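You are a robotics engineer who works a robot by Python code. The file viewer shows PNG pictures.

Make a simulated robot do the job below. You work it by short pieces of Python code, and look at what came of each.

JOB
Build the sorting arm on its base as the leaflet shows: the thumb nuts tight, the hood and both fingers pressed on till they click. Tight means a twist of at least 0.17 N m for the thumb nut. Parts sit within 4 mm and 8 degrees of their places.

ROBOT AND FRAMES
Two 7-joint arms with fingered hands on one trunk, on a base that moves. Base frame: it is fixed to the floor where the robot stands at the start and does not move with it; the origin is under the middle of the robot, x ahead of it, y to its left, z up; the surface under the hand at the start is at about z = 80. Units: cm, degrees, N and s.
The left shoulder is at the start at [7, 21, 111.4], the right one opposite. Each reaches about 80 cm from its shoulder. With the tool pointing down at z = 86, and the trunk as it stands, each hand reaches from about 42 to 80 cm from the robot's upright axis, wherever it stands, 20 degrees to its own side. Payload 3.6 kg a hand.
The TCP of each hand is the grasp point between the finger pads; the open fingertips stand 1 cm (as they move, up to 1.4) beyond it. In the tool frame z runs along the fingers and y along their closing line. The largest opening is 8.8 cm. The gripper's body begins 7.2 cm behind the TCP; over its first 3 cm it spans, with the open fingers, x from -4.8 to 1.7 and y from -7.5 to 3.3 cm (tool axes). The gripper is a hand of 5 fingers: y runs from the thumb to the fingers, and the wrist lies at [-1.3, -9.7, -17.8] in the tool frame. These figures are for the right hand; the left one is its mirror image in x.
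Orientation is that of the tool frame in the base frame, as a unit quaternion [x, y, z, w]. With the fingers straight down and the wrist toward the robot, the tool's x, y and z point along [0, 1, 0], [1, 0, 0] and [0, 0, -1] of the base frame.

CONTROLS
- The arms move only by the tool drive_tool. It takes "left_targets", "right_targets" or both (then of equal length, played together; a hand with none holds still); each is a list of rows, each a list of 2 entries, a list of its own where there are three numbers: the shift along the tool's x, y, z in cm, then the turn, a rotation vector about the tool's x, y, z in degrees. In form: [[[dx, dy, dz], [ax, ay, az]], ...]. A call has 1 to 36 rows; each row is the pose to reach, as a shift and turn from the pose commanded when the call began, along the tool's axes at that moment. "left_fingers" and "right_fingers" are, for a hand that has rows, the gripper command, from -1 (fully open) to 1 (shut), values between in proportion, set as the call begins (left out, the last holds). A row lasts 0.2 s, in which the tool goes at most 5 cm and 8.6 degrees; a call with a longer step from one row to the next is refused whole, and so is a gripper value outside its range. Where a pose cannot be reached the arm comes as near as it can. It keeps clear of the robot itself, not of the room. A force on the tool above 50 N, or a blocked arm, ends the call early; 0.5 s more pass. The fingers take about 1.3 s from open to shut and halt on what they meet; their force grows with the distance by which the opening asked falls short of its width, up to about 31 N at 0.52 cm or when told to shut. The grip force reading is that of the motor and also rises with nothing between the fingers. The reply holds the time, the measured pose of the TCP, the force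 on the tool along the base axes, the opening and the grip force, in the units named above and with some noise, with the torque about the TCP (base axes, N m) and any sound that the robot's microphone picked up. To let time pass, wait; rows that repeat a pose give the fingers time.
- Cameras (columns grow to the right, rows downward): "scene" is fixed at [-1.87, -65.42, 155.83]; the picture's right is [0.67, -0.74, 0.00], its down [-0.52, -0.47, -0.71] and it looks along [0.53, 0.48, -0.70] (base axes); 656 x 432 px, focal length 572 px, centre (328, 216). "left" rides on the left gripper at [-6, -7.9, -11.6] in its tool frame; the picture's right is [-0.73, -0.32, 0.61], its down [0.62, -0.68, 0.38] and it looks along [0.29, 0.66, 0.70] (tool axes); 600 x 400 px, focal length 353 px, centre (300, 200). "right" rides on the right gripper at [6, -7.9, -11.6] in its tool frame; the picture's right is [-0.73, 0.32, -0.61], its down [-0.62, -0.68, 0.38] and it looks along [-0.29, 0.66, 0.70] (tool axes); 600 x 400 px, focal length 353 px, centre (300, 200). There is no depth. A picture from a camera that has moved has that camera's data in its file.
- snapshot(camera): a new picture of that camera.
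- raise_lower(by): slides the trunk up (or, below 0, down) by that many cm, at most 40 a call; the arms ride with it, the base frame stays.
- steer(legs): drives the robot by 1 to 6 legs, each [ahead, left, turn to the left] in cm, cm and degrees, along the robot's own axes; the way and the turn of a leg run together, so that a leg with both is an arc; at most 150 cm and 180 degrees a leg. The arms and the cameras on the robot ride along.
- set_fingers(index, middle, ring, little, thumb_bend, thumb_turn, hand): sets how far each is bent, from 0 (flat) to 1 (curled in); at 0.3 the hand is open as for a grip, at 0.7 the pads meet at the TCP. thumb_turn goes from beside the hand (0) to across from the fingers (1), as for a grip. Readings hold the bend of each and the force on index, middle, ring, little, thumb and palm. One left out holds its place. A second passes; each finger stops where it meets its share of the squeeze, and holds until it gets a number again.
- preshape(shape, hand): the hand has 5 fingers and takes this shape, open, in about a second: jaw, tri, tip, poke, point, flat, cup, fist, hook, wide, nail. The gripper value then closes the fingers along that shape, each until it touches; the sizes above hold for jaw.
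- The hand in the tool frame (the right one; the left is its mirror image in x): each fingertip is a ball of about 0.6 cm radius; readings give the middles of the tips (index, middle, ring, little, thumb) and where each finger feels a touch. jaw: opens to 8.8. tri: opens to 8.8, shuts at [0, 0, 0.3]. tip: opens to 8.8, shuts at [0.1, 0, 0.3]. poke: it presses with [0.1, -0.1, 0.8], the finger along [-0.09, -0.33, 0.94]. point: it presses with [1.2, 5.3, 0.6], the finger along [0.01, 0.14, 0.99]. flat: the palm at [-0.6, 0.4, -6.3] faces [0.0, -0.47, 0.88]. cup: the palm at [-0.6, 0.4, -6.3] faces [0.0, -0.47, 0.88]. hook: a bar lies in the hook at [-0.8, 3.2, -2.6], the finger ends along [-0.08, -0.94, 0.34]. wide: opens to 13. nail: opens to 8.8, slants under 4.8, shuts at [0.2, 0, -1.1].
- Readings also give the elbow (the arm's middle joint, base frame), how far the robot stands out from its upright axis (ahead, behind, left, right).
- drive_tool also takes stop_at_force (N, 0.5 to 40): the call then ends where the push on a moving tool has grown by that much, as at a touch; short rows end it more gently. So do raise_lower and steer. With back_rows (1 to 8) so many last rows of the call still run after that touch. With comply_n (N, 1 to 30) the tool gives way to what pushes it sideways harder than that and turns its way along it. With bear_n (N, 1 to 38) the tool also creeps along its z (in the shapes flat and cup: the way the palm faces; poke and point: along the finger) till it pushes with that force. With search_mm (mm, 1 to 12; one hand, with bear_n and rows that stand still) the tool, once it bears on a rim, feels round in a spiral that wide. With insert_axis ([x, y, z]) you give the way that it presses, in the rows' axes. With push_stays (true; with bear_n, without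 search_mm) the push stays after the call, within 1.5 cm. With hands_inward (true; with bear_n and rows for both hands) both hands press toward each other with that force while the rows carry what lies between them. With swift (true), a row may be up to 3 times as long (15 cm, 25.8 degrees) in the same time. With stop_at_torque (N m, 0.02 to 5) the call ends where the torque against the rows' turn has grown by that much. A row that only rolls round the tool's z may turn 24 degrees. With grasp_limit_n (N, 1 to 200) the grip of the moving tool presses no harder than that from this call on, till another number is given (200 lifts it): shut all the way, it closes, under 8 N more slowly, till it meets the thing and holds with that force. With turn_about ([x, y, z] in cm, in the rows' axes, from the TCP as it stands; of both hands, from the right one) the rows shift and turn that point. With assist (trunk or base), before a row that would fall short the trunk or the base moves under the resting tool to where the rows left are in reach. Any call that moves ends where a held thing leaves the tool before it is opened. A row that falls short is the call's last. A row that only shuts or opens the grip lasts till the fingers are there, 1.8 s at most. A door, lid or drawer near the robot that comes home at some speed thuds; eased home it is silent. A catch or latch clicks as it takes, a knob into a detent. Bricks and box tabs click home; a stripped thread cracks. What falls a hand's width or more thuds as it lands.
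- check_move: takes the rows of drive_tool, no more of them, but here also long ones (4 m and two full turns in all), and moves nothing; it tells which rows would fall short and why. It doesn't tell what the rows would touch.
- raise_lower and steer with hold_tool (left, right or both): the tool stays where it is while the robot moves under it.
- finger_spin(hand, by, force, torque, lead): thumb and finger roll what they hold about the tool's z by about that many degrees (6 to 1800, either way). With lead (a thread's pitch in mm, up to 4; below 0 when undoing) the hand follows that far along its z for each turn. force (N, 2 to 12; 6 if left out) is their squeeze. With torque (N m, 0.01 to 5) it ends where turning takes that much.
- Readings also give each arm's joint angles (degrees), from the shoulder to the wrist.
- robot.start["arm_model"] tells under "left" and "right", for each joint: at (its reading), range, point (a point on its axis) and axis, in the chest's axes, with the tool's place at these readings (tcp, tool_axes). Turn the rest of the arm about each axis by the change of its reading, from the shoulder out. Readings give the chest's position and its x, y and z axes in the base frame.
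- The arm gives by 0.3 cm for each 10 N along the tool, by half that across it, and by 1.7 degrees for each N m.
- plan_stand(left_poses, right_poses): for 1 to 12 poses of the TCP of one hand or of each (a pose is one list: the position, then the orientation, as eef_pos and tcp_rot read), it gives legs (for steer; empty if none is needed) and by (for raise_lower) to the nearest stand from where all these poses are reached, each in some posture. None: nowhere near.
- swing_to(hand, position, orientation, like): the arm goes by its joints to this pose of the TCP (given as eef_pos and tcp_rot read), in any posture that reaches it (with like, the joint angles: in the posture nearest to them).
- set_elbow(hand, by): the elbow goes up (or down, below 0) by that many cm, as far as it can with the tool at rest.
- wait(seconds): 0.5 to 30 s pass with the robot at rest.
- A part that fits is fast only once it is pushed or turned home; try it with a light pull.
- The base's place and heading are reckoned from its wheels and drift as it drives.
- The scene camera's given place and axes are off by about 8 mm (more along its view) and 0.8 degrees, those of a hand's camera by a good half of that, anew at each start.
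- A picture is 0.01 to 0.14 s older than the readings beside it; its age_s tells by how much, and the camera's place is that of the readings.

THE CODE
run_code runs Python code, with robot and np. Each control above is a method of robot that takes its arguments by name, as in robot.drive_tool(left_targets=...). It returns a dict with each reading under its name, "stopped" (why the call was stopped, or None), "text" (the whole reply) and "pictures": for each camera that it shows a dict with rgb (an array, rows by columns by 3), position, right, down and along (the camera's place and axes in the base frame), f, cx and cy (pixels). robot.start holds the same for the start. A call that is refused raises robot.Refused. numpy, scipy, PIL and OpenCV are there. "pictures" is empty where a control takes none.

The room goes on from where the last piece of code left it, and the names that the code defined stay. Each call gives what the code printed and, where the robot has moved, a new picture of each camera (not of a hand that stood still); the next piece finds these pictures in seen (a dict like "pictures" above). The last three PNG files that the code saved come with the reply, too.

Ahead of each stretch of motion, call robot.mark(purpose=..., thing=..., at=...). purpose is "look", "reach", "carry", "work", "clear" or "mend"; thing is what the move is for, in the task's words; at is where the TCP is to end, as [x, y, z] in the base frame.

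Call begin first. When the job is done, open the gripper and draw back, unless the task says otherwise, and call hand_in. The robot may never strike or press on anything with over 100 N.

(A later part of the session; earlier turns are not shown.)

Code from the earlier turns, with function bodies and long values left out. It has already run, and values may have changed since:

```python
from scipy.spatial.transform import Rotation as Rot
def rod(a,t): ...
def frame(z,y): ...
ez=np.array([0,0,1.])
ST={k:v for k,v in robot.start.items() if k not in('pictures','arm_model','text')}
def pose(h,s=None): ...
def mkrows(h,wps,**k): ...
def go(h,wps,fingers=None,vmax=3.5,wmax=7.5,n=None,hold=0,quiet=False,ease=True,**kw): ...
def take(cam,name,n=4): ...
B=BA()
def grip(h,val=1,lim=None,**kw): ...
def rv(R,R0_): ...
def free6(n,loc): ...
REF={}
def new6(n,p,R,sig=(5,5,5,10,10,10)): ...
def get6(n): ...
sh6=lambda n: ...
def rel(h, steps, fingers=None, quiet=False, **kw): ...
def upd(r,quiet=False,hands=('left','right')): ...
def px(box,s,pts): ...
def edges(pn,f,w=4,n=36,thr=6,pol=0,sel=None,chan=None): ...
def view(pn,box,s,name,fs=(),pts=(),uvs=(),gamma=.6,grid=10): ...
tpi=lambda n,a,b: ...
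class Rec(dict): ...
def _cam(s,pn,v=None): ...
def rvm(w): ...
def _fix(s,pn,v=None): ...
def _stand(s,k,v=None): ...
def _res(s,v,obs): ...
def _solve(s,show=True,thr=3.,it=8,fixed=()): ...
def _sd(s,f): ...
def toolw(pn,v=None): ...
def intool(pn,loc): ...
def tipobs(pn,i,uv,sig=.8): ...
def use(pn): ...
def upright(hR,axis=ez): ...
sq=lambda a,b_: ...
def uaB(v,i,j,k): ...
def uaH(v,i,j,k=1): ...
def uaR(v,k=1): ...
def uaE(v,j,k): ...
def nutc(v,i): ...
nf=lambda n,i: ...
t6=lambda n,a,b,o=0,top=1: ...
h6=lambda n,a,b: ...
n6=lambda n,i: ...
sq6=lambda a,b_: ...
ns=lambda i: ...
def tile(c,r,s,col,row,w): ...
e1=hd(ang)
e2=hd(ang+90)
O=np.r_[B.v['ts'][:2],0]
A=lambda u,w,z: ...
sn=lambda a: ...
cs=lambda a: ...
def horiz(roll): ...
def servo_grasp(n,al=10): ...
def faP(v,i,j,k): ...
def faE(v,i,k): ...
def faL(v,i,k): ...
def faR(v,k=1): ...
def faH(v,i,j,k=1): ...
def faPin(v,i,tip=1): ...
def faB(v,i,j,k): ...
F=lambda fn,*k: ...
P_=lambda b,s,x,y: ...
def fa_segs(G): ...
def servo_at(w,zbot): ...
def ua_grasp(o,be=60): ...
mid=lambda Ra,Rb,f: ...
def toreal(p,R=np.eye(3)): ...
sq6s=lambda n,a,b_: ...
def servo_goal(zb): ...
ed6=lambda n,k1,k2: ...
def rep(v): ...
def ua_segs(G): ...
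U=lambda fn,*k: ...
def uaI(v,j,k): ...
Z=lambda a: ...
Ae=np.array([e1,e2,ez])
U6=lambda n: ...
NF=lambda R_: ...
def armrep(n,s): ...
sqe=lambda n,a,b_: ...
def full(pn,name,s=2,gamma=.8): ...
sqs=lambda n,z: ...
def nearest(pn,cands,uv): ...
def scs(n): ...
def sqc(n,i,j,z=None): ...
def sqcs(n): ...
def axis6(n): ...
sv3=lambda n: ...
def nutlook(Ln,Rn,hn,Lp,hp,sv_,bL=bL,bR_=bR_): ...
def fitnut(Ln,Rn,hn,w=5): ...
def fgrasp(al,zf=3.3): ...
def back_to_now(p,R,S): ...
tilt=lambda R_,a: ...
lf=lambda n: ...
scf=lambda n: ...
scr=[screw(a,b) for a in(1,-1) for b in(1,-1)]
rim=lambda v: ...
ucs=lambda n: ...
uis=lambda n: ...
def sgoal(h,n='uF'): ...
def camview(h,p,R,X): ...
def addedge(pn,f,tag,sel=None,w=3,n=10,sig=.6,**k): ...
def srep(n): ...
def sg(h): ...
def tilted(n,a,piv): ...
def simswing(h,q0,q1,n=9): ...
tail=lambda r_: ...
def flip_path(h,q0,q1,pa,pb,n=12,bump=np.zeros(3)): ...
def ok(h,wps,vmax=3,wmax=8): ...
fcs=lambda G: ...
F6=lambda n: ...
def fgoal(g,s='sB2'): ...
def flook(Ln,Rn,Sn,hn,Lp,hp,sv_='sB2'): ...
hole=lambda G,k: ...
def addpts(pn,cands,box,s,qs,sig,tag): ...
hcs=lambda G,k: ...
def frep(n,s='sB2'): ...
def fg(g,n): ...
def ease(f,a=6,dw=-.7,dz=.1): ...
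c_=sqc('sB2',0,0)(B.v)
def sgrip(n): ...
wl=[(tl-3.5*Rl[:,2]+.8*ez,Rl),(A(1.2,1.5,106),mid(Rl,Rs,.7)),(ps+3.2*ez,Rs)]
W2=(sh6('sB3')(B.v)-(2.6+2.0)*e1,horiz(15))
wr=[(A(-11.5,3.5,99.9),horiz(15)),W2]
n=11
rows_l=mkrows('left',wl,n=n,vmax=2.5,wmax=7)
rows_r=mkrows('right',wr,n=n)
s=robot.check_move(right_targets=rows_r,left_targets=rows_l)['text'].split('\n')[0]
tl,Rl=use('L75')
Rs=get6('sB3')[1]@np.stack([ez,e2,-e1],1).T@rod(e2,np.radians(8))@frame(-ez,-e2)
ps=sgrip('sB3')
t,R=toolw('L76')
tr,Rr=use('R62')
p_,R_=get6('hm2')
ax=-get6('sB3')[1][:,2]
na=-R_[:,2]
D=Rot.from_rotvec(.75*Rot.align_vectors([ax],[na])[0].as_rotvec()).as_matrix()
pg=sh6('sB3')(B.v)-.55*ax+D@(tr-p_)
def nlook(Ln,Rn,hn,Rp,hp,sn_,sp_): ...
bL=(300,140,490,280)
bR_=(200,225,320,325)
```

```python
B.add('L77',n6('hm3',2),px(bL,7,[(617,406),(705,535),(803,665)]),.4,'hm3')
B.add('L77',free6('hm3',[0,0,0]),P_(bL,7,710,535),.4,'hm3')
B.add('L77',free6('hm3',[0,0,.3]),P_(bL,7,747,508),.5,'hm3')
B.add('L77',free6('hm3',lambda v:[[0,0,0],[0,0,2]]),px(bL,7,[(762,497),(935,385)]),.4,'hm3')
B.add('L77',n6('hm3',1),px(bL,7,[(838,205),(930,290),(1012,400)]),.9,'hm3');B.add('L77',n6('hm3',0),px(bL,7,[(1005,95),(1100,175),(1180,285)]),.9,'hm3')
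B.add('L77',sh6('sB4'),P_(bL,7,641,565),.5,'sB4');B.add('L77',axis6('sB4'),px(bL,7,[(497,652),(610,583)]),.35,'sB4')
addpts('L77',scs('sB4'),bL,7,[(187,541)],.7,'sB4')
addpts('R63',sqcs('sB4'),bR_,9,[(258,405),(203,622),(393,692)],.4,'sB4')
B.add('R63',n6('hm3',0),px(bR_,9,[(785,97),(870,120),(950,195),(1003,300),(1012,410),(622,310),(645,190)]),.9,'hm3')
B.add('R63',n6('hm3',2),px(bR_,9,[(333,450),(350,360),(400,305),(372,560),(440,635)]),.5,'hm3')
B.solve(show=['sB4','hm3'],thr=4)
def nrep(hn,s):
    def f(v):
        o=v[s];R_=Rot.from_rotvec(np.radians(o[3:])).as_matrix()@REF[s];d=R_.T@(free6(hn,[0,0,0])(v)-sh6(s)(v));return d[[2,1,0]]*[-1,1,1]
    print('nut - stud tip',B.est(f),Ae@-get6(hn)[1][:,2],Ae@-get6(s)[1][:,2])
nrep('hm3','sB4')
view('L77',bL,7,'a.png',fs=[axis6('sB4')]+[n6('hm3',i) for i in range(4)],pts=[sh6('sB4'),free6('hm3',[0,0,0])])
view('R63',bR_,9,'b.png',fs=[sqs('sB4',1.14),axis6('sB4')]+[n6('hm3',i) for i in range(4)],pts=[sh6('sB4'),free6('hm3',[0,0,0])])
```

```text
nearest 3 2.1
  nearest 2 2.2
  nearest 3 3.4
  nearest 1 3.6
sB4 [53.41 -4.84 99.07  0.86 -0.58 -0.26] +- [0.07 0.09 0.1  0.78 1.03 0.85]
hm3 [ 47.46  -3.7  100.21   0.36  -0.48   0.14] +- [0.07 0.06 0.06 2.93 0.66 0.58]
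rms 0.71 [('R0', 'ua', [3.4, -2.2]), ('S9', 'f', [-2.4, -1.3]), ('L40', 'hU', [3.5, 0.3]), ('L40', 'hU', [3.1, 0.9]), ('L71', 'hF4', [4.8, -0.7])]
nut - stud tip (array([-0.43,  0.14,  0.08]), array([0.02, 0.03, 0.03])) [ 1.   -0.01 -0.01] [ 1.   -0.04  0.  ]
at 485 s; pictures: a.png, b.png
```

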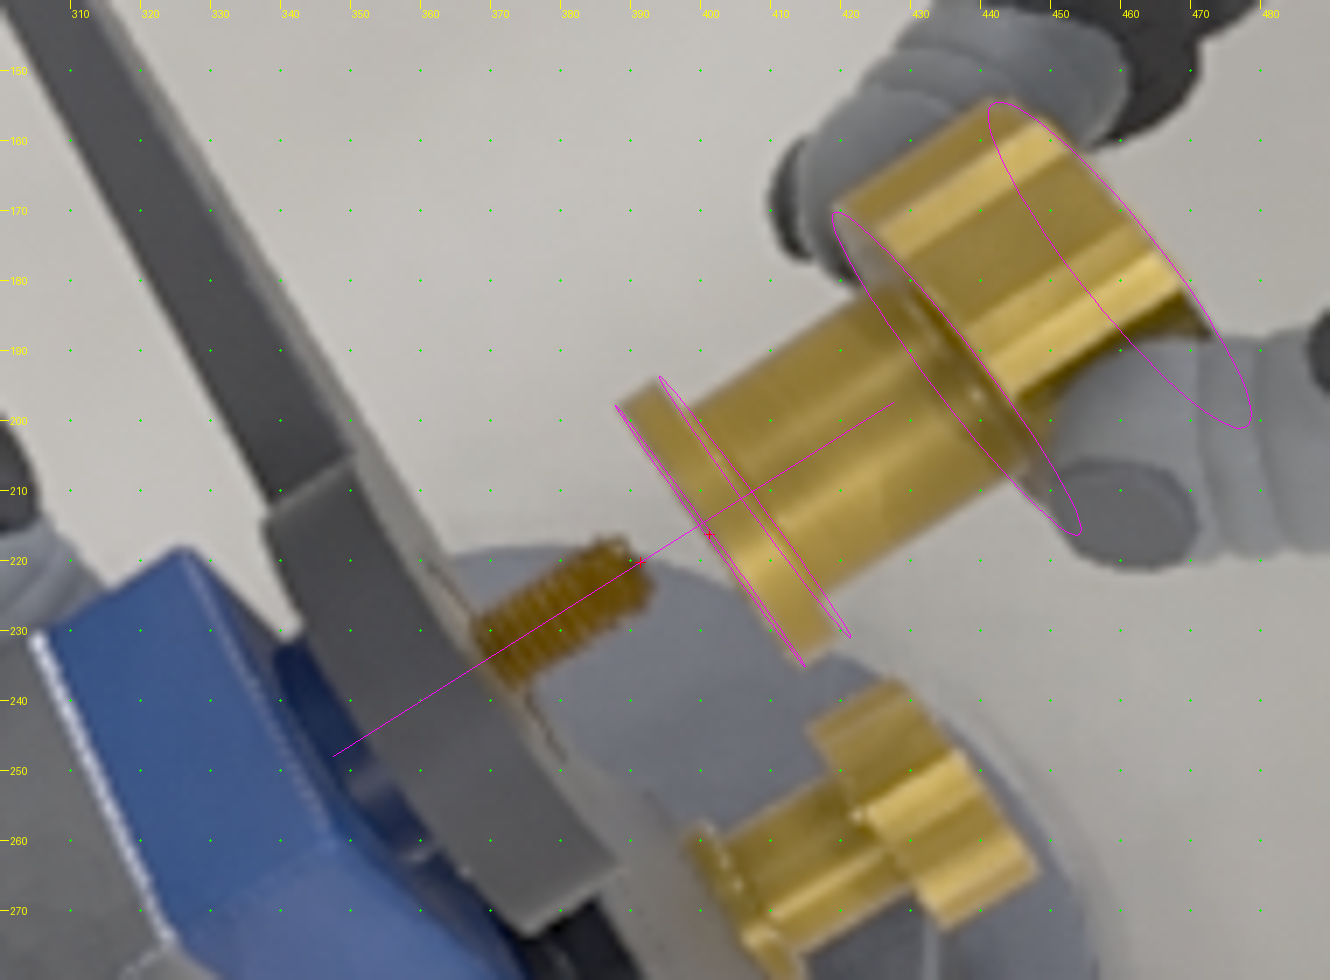

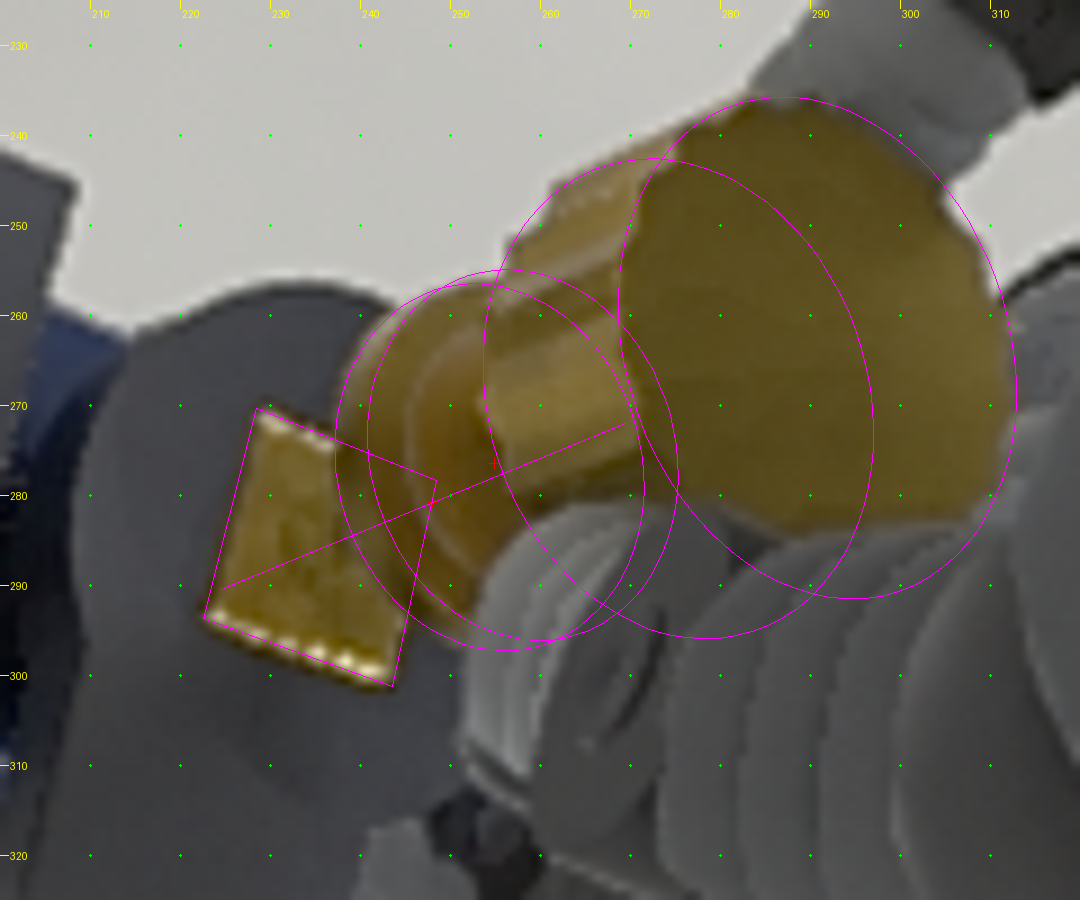

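```python
t,R=use('R63');ax=-get6('sB4')[1][:,2]
lat=-.14*e2-.08*ez
robot.mark(purpose='carry',thing='thumb nut',at=(t+lat+1.08*ax).tolist())
rel('right',[lat+.15*ax,lat+.25*ax])
B.par('p_L78',B.v['p_L77'],np.array([.06,.06,.06,.1,.1,.1]));B.par('p_R64',B.v['p_R63'],np.array([.06,.06,.06,.1,.1,.1]))
nlook('L78','R64','hm4','R63','hm3','sB4','sB4');nrep('hm4','sB4')
```

```text
t 486.0 [] 
  right [44.89, -3.76, 100.02] F [0.5, -1.3, 0.4] T [0.01, 0.02, -0.01] w 1.97 ff [7.3, 0.1, 0.1, 0.0, 7.4, 0.1] q [-26, 18, -40, 111, 35, 26, -119]
[0.06, 1.4, 0.3] [-0.15, -1.54, 0.16]
nut - stud tip (array([-0.27,  0.03, -0.03]), array([0.07, 0.07, 0.07])) [ 1.   -0.01 -0.01] [ 1.   -0.04  0.  ]
at 486 s; pictures: scene, a.png, b.png
```

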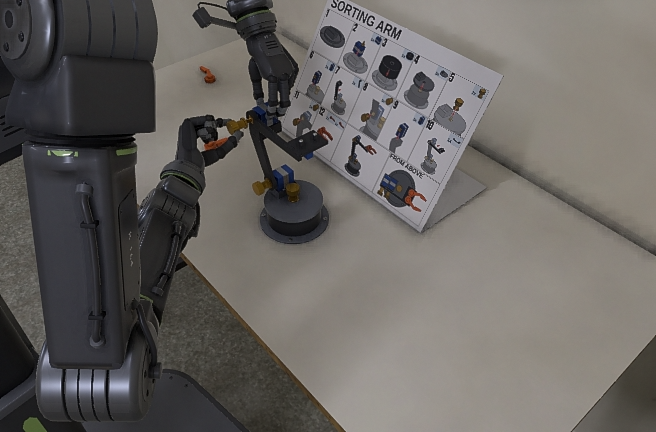

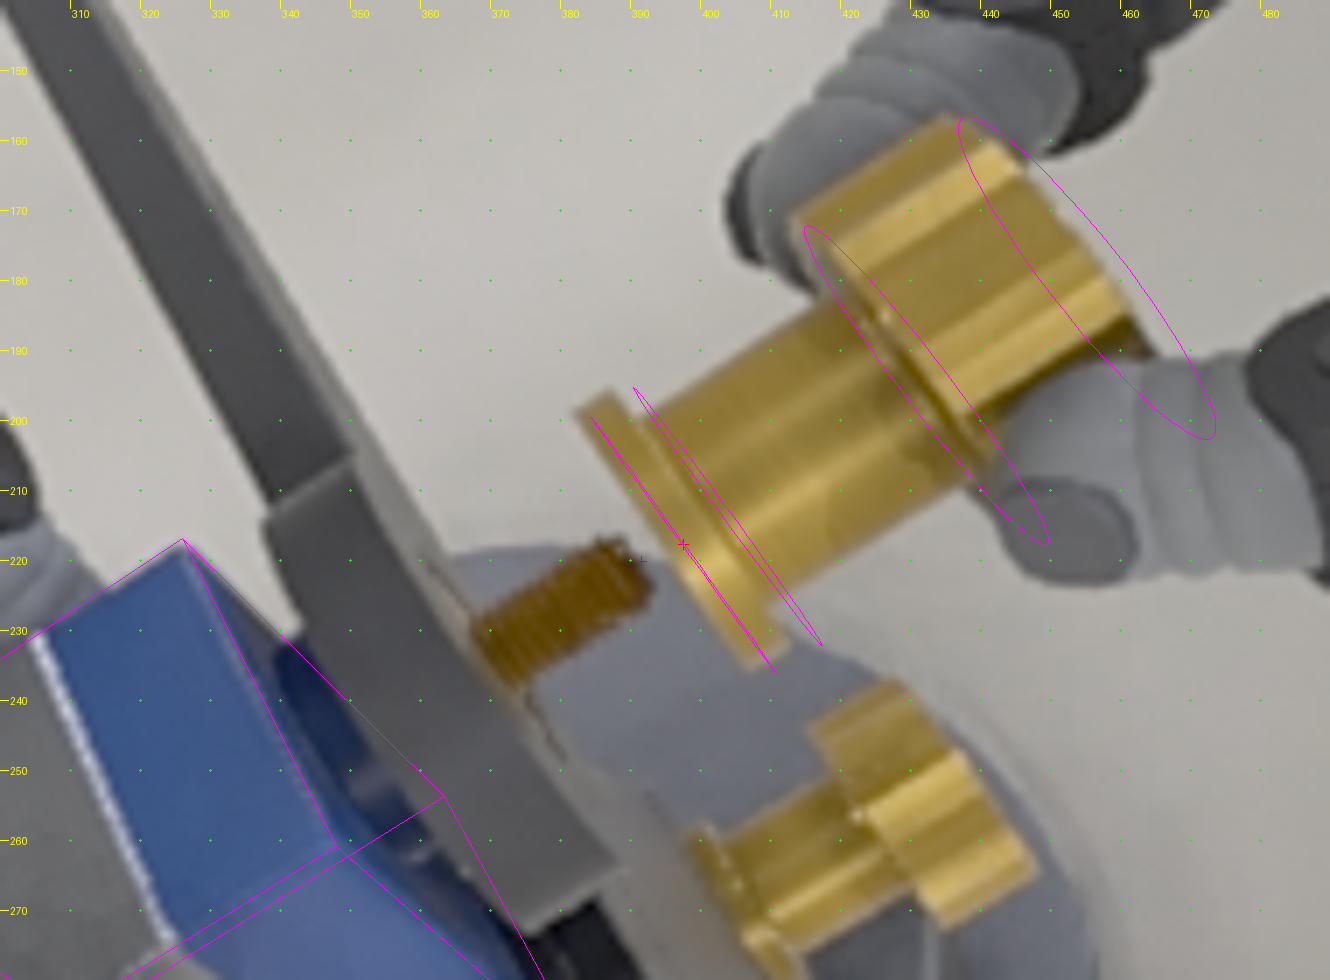

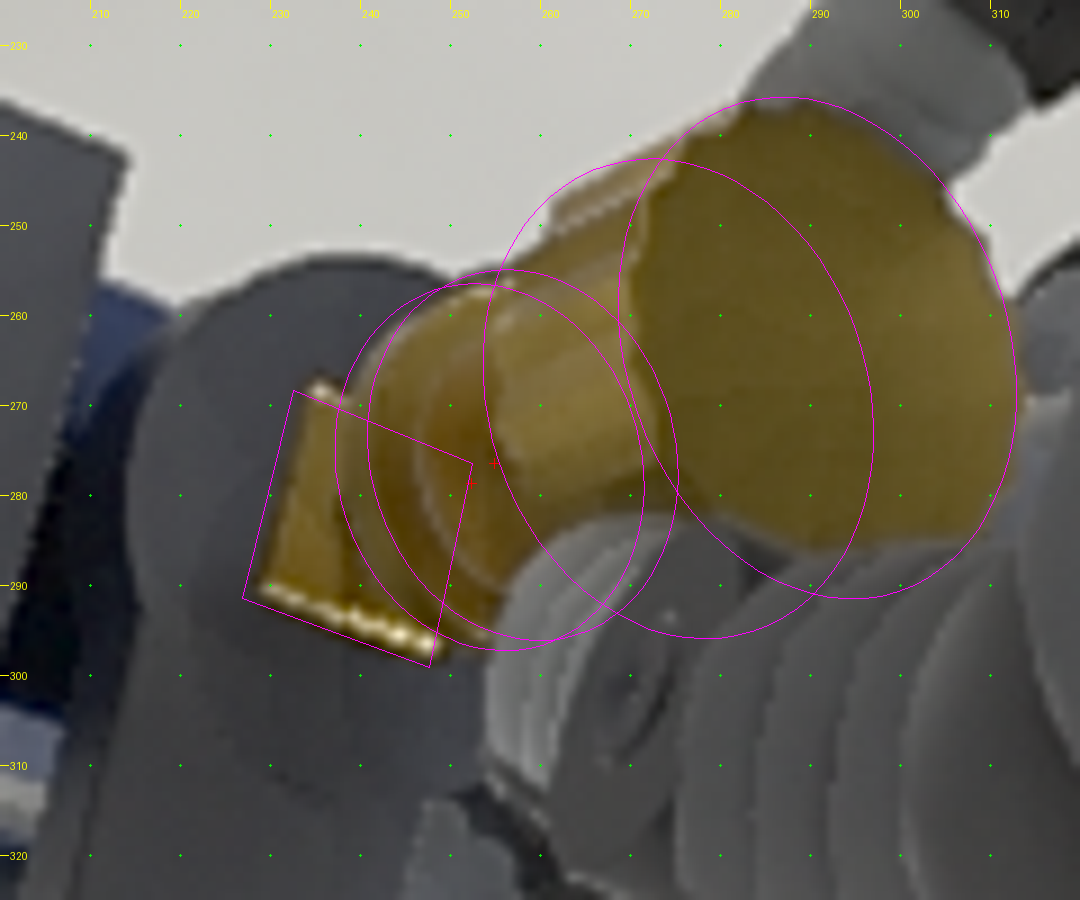

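```python
B.add('L78',free6('hm4',[0,0,0]),P_(bL,7,664,542),.4,'hm4');B.add('L78',free6('hm4',[0,0,.3]),P_(bL,7,702,517),.5,'hm4')
B.add('L78',free6('hm4',lambda v:[[0,0,0],[0,0,2]]),px(bL,7,[(715,506),(888,396)]),.4,'hm4')
B.add('L78',n6('hm4',1),px(bL,7,[(790,215),(875,298),(958,420)]),.9,'hm4');B.add('L78',n6('hm4',0),px(bL,7,[(952,113),(1045,195),(1128,310)]),.9,'hm4')
B.add('L78',sh6('sB4'),P_(bL,7,641,565),.5,'sB4');B.add('L78',axis6('sB4'),px(bL,7,[(497,652),(610,583)]),.35,'sB4')
addpts('L78',scs('sB4'),bL,7,[(187,541)],.7,'sB4')
addpts('R64',sqcs('sB4'),bR_,9,[(312,377),(259,594),(443,660)],.4,'sB4')
B.add('R64',n6('hm4',0),px(bR_,9,[(795,103),(880,125),(955,200),(1010,310),(1022,420),(632,320),(652,200)]),.9,'hm4')
B.add('R64',n6('hm4',2),px(bR_,9,[(343,460),(358,372),(408,315),(380,570),(450,645)]),.5,'hm4')
B.solve(show=[],thr=5);nrep('hm4','sB4')
view('L78',bL,7,'a.png',fs=[axis6('sB4')]+[n6('hm4',i) for i in range(4)],pts=[sh6('sB4'),free6('hm4',[0,0,0])])
view('R64',bR_,9,'b.png',fs=[sqs('sB4',1.14),axis6('sB4')]+[n6('hm4',i) for i in range(4)],pts=[sh6('sB4'),free6('hm4',[0,0,0])])
```

```text
nearest 3 0.7
  nearest 2 2.6
  nearest 3 2.0
  nearest 1 1.7
rms 0.71 [('R0', 'ua', [3.4, -2.2]), ('L40', 'hU', [3.1, 0.9]), ('L71', 'hF4', [4.8, -0.7])]
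nut - stud tip (array([-0.18, -0.05, -0.02]), array([0.02, 0.02, 0.03])) [ 1.   -0.02 -0.01] [ 1.   -0.04 -0.  ]
at 486 s; pictures: a.png, b.png
```

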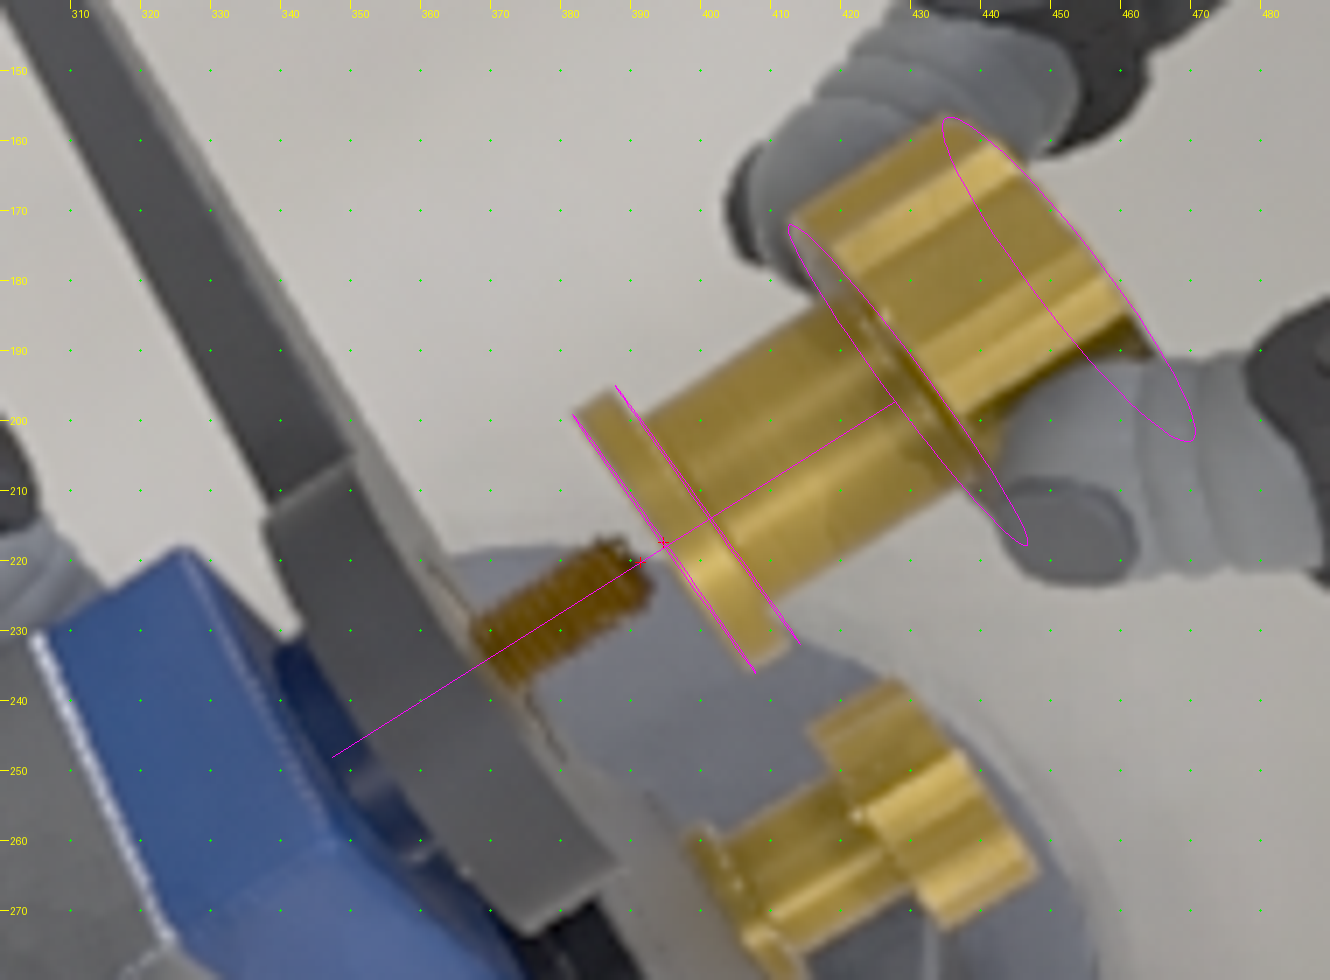

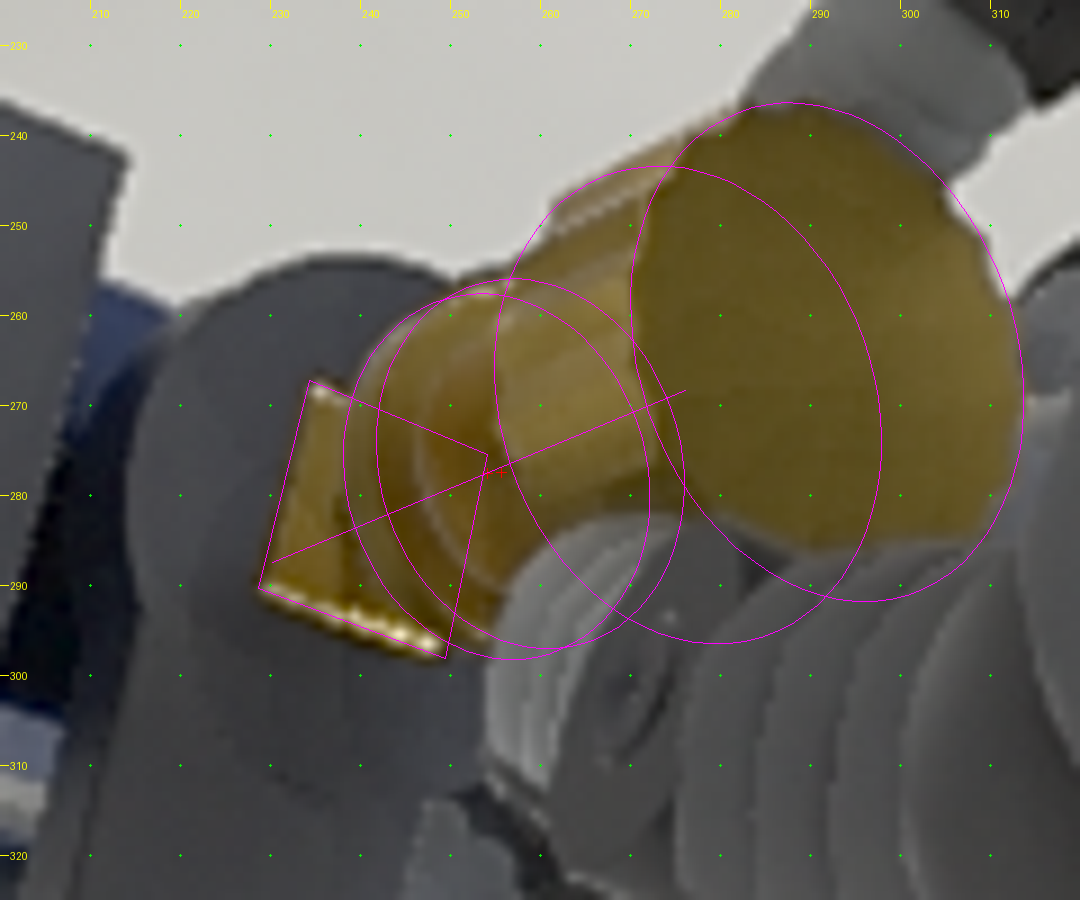

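```python
lat=.03*e2
rel('right',[lat+d*ax for d in np.arange(.12,1.35,.12)],stop_at_force=2.5)
B.par('p_L79',B.v['p_L78'],np.array([.06,.06,.06,.1,.1,.1]));B.par('p_R65',B.v['p_R64'],np.array([.06,.06,.06,.1,.1,.1]))
nlook('L79','R65','hm5','R64','hm4','sB4','sB4');nrep('hm5','sB4')
```

```text
t 488.6 ["stopped in row 11 (right hand): the force on the tool changed by as much as was asked; the commanded pose now lies on the row's line, as far along as the tool got"] 
  right [45.91, -3.94, 100.1] F [-0.5, 0.1, 0.4] T [0.02, 0.02, 0.02] w 2.05 ff [8.2, 0.0, 0.0, 0.0, 7.7, 0.0] q [-25, 17, -40, 111, 35, 26, -118]
[0.05, 1.43, 0.33] [0.13, -1.57, 0.27]
nut - stud tip (array([ 0.9 , -0.1 ,  0.04]), array([0.06, 0.05, 0.04])) [ 1.   -0.03 -0.01] [ 1.   -0.04 -0.  ]
at 489 s; pictures: scene, right, a.png, b.png
```

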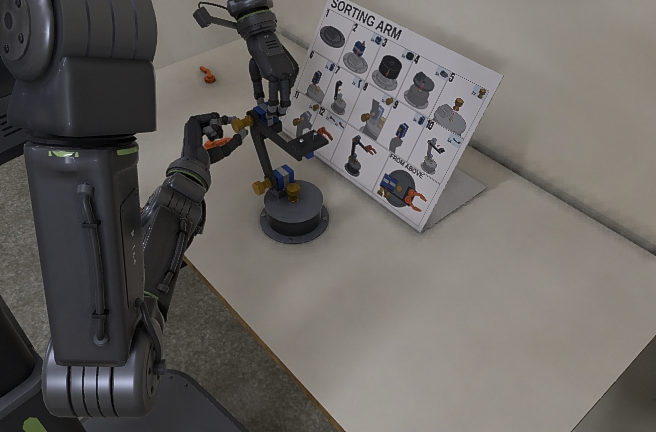

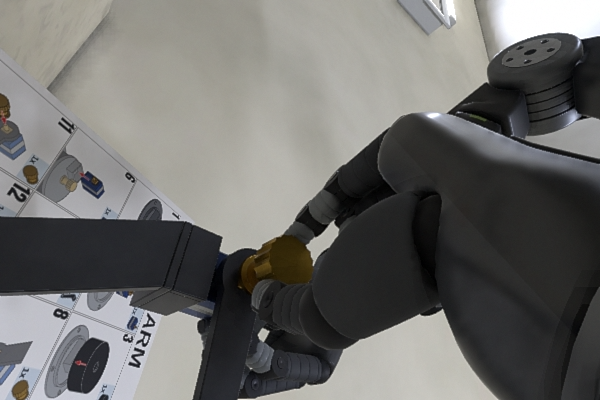

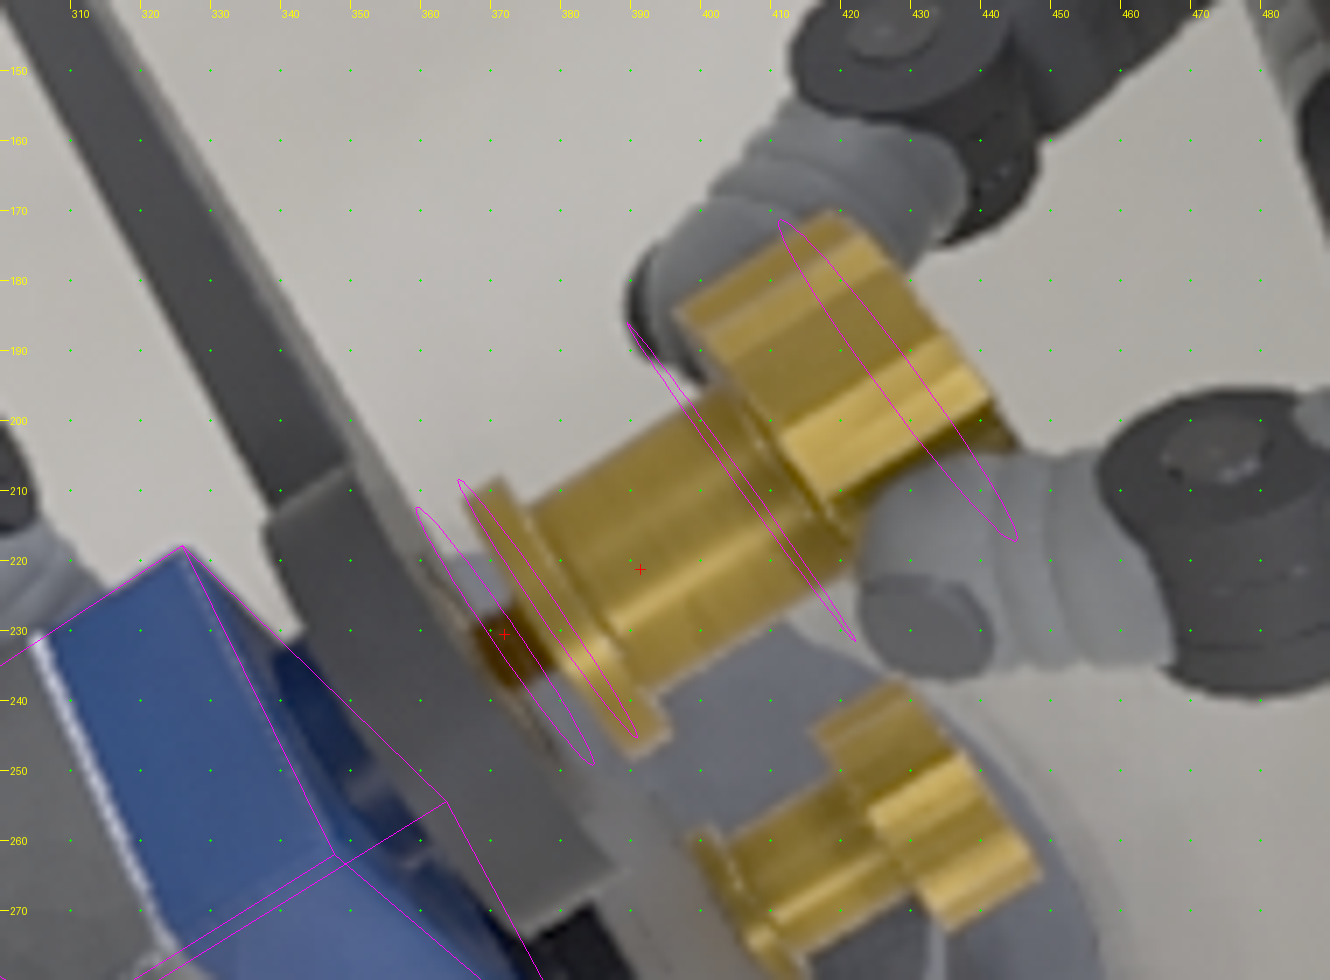

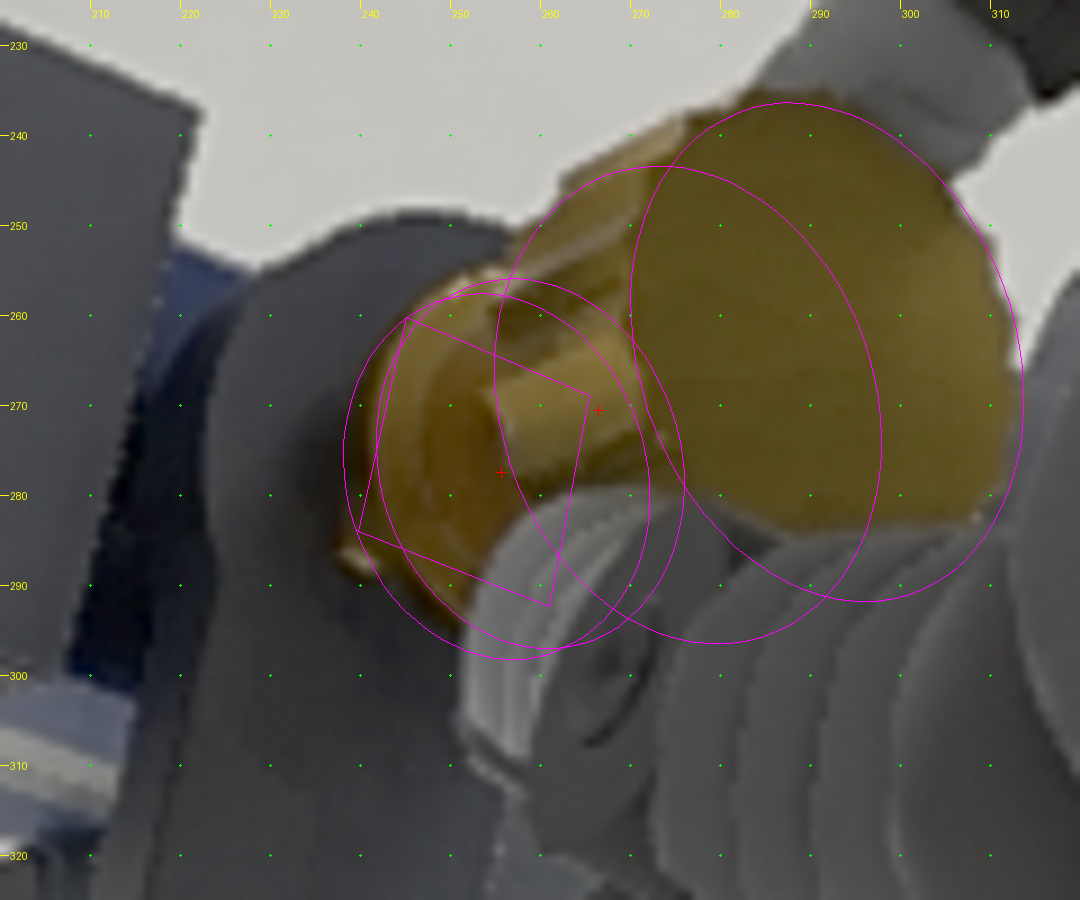

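```python
t,R=pose('right')
robot.mark(purpose='work',thing='thumb nut',at=(t+.45*ax).tolist())
r=upd(robot.finger_spin(hand='right',by=400,force=7,lead=1.5,torque=0.06))
nlook('L80','R66','hm6','R64','hm4','sB4','sB4')
```

```text
t 511.0 ['fingers rolled: 408.0', 'strokes: 11'] 
  left [51.97, -4.9, 100.84] F [-0.6, -0.6, 0.6] T [0.02, -0.04, 0.02] w 1.82 ff [8.9, 4.8, 0.0, 0.0, 13.3, 0.1] q [81, 24, -106, 93, 114, -44, -44]
  right [46.0, -4.01, 100.11] F [0.3, -0.1, 0.3] T [0.0, 0.03, 0.0] w 2.62 ff [0.3, 0.1, 0.1, 0.0, 0.1, 0.0] q [-25, 17, -40, 110, 35, 25, -118]
[0.86, 1.75, 0.34] [-0.63, -1.83, 0.22]
at 511 s; pictures: scene, right, a.png, b.png
```

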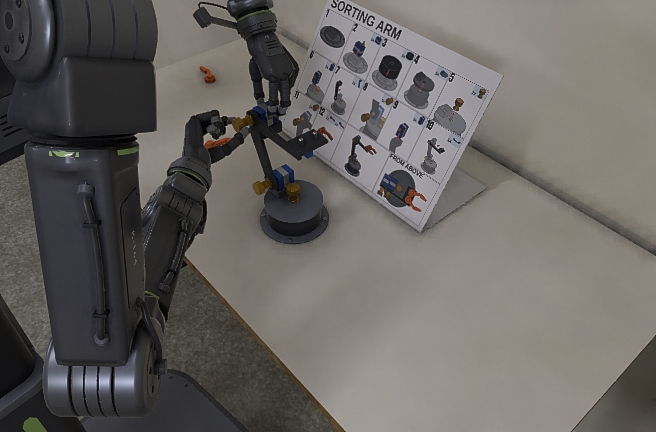

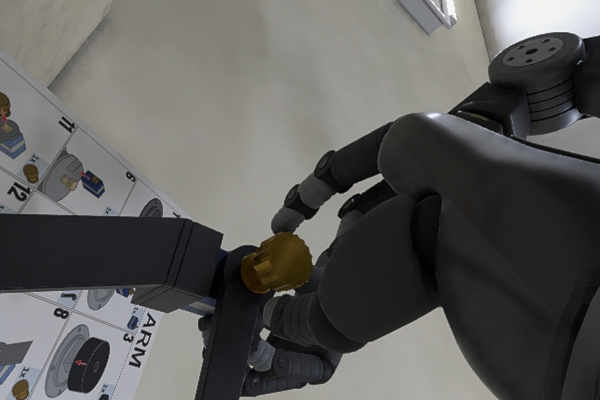

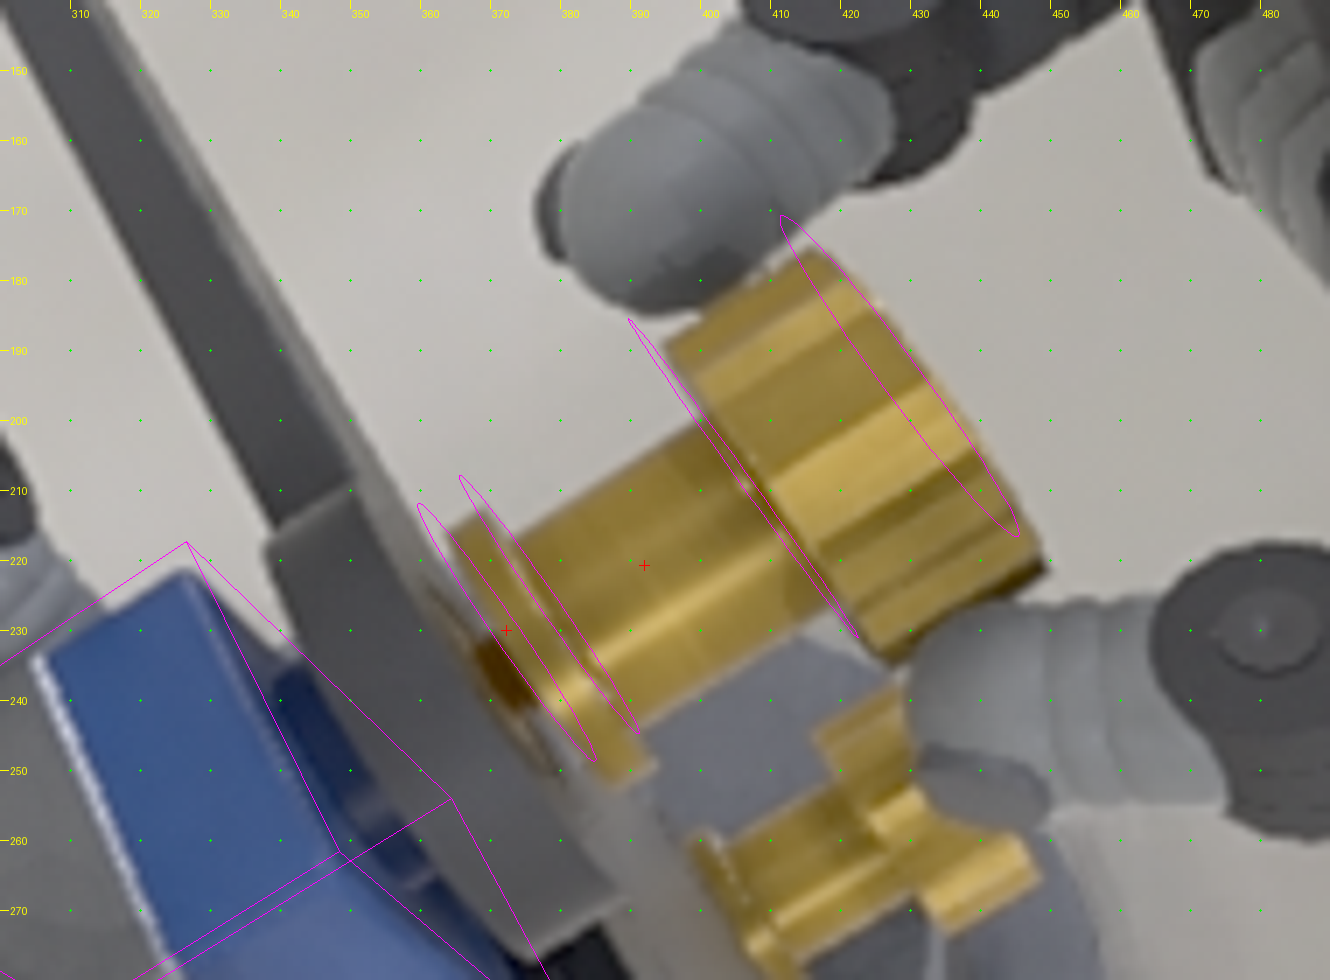

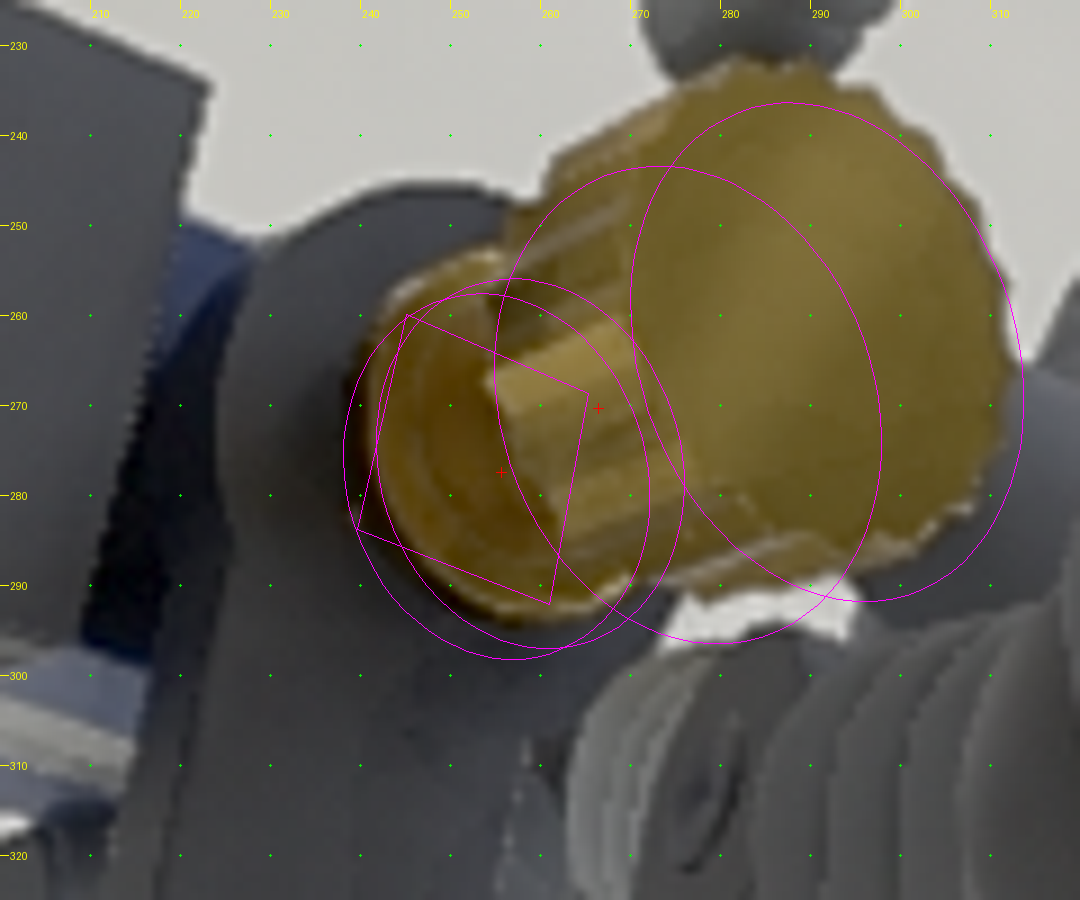

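```python
r=upd(robot.finger_spin(hand='right',by=900,force=7,lead=1.5,torque=0.06))
nlook('L81','R67','hm7','R64','hm4','sB4','sB4')
```

```text
t 547.5 ['fingers rolled: 677.0', 'strokes: 17', 'stopped: the twist at the wrist rose to the torque asked for'] 
  left [51.93, -4.86, 100.82] F [-0.17, 0.59, -0.02] T [0.0, 0.01, 0.0] w 1.8 ff [8.1, 5.6, 0.1, 0.1, 14.0, 0.0] q [81, 25, -106, 93, 114, -44, -44]
  right [46.37, -3.96, 100.07] F [0.08, -0.61, 0.02] T [-0.03, -0.03, 0.0] w 3.2 ff [0.0, 0.0, 0.0, 0.0, 0.0, 0.0] q [-25, 17, -39, 110, 35, 25, -118]
[0.0, 2.26, 0.34] [0.17, -1.74, 0.19]
at 548 s; pictures: scene, right, a.png, b.png
```

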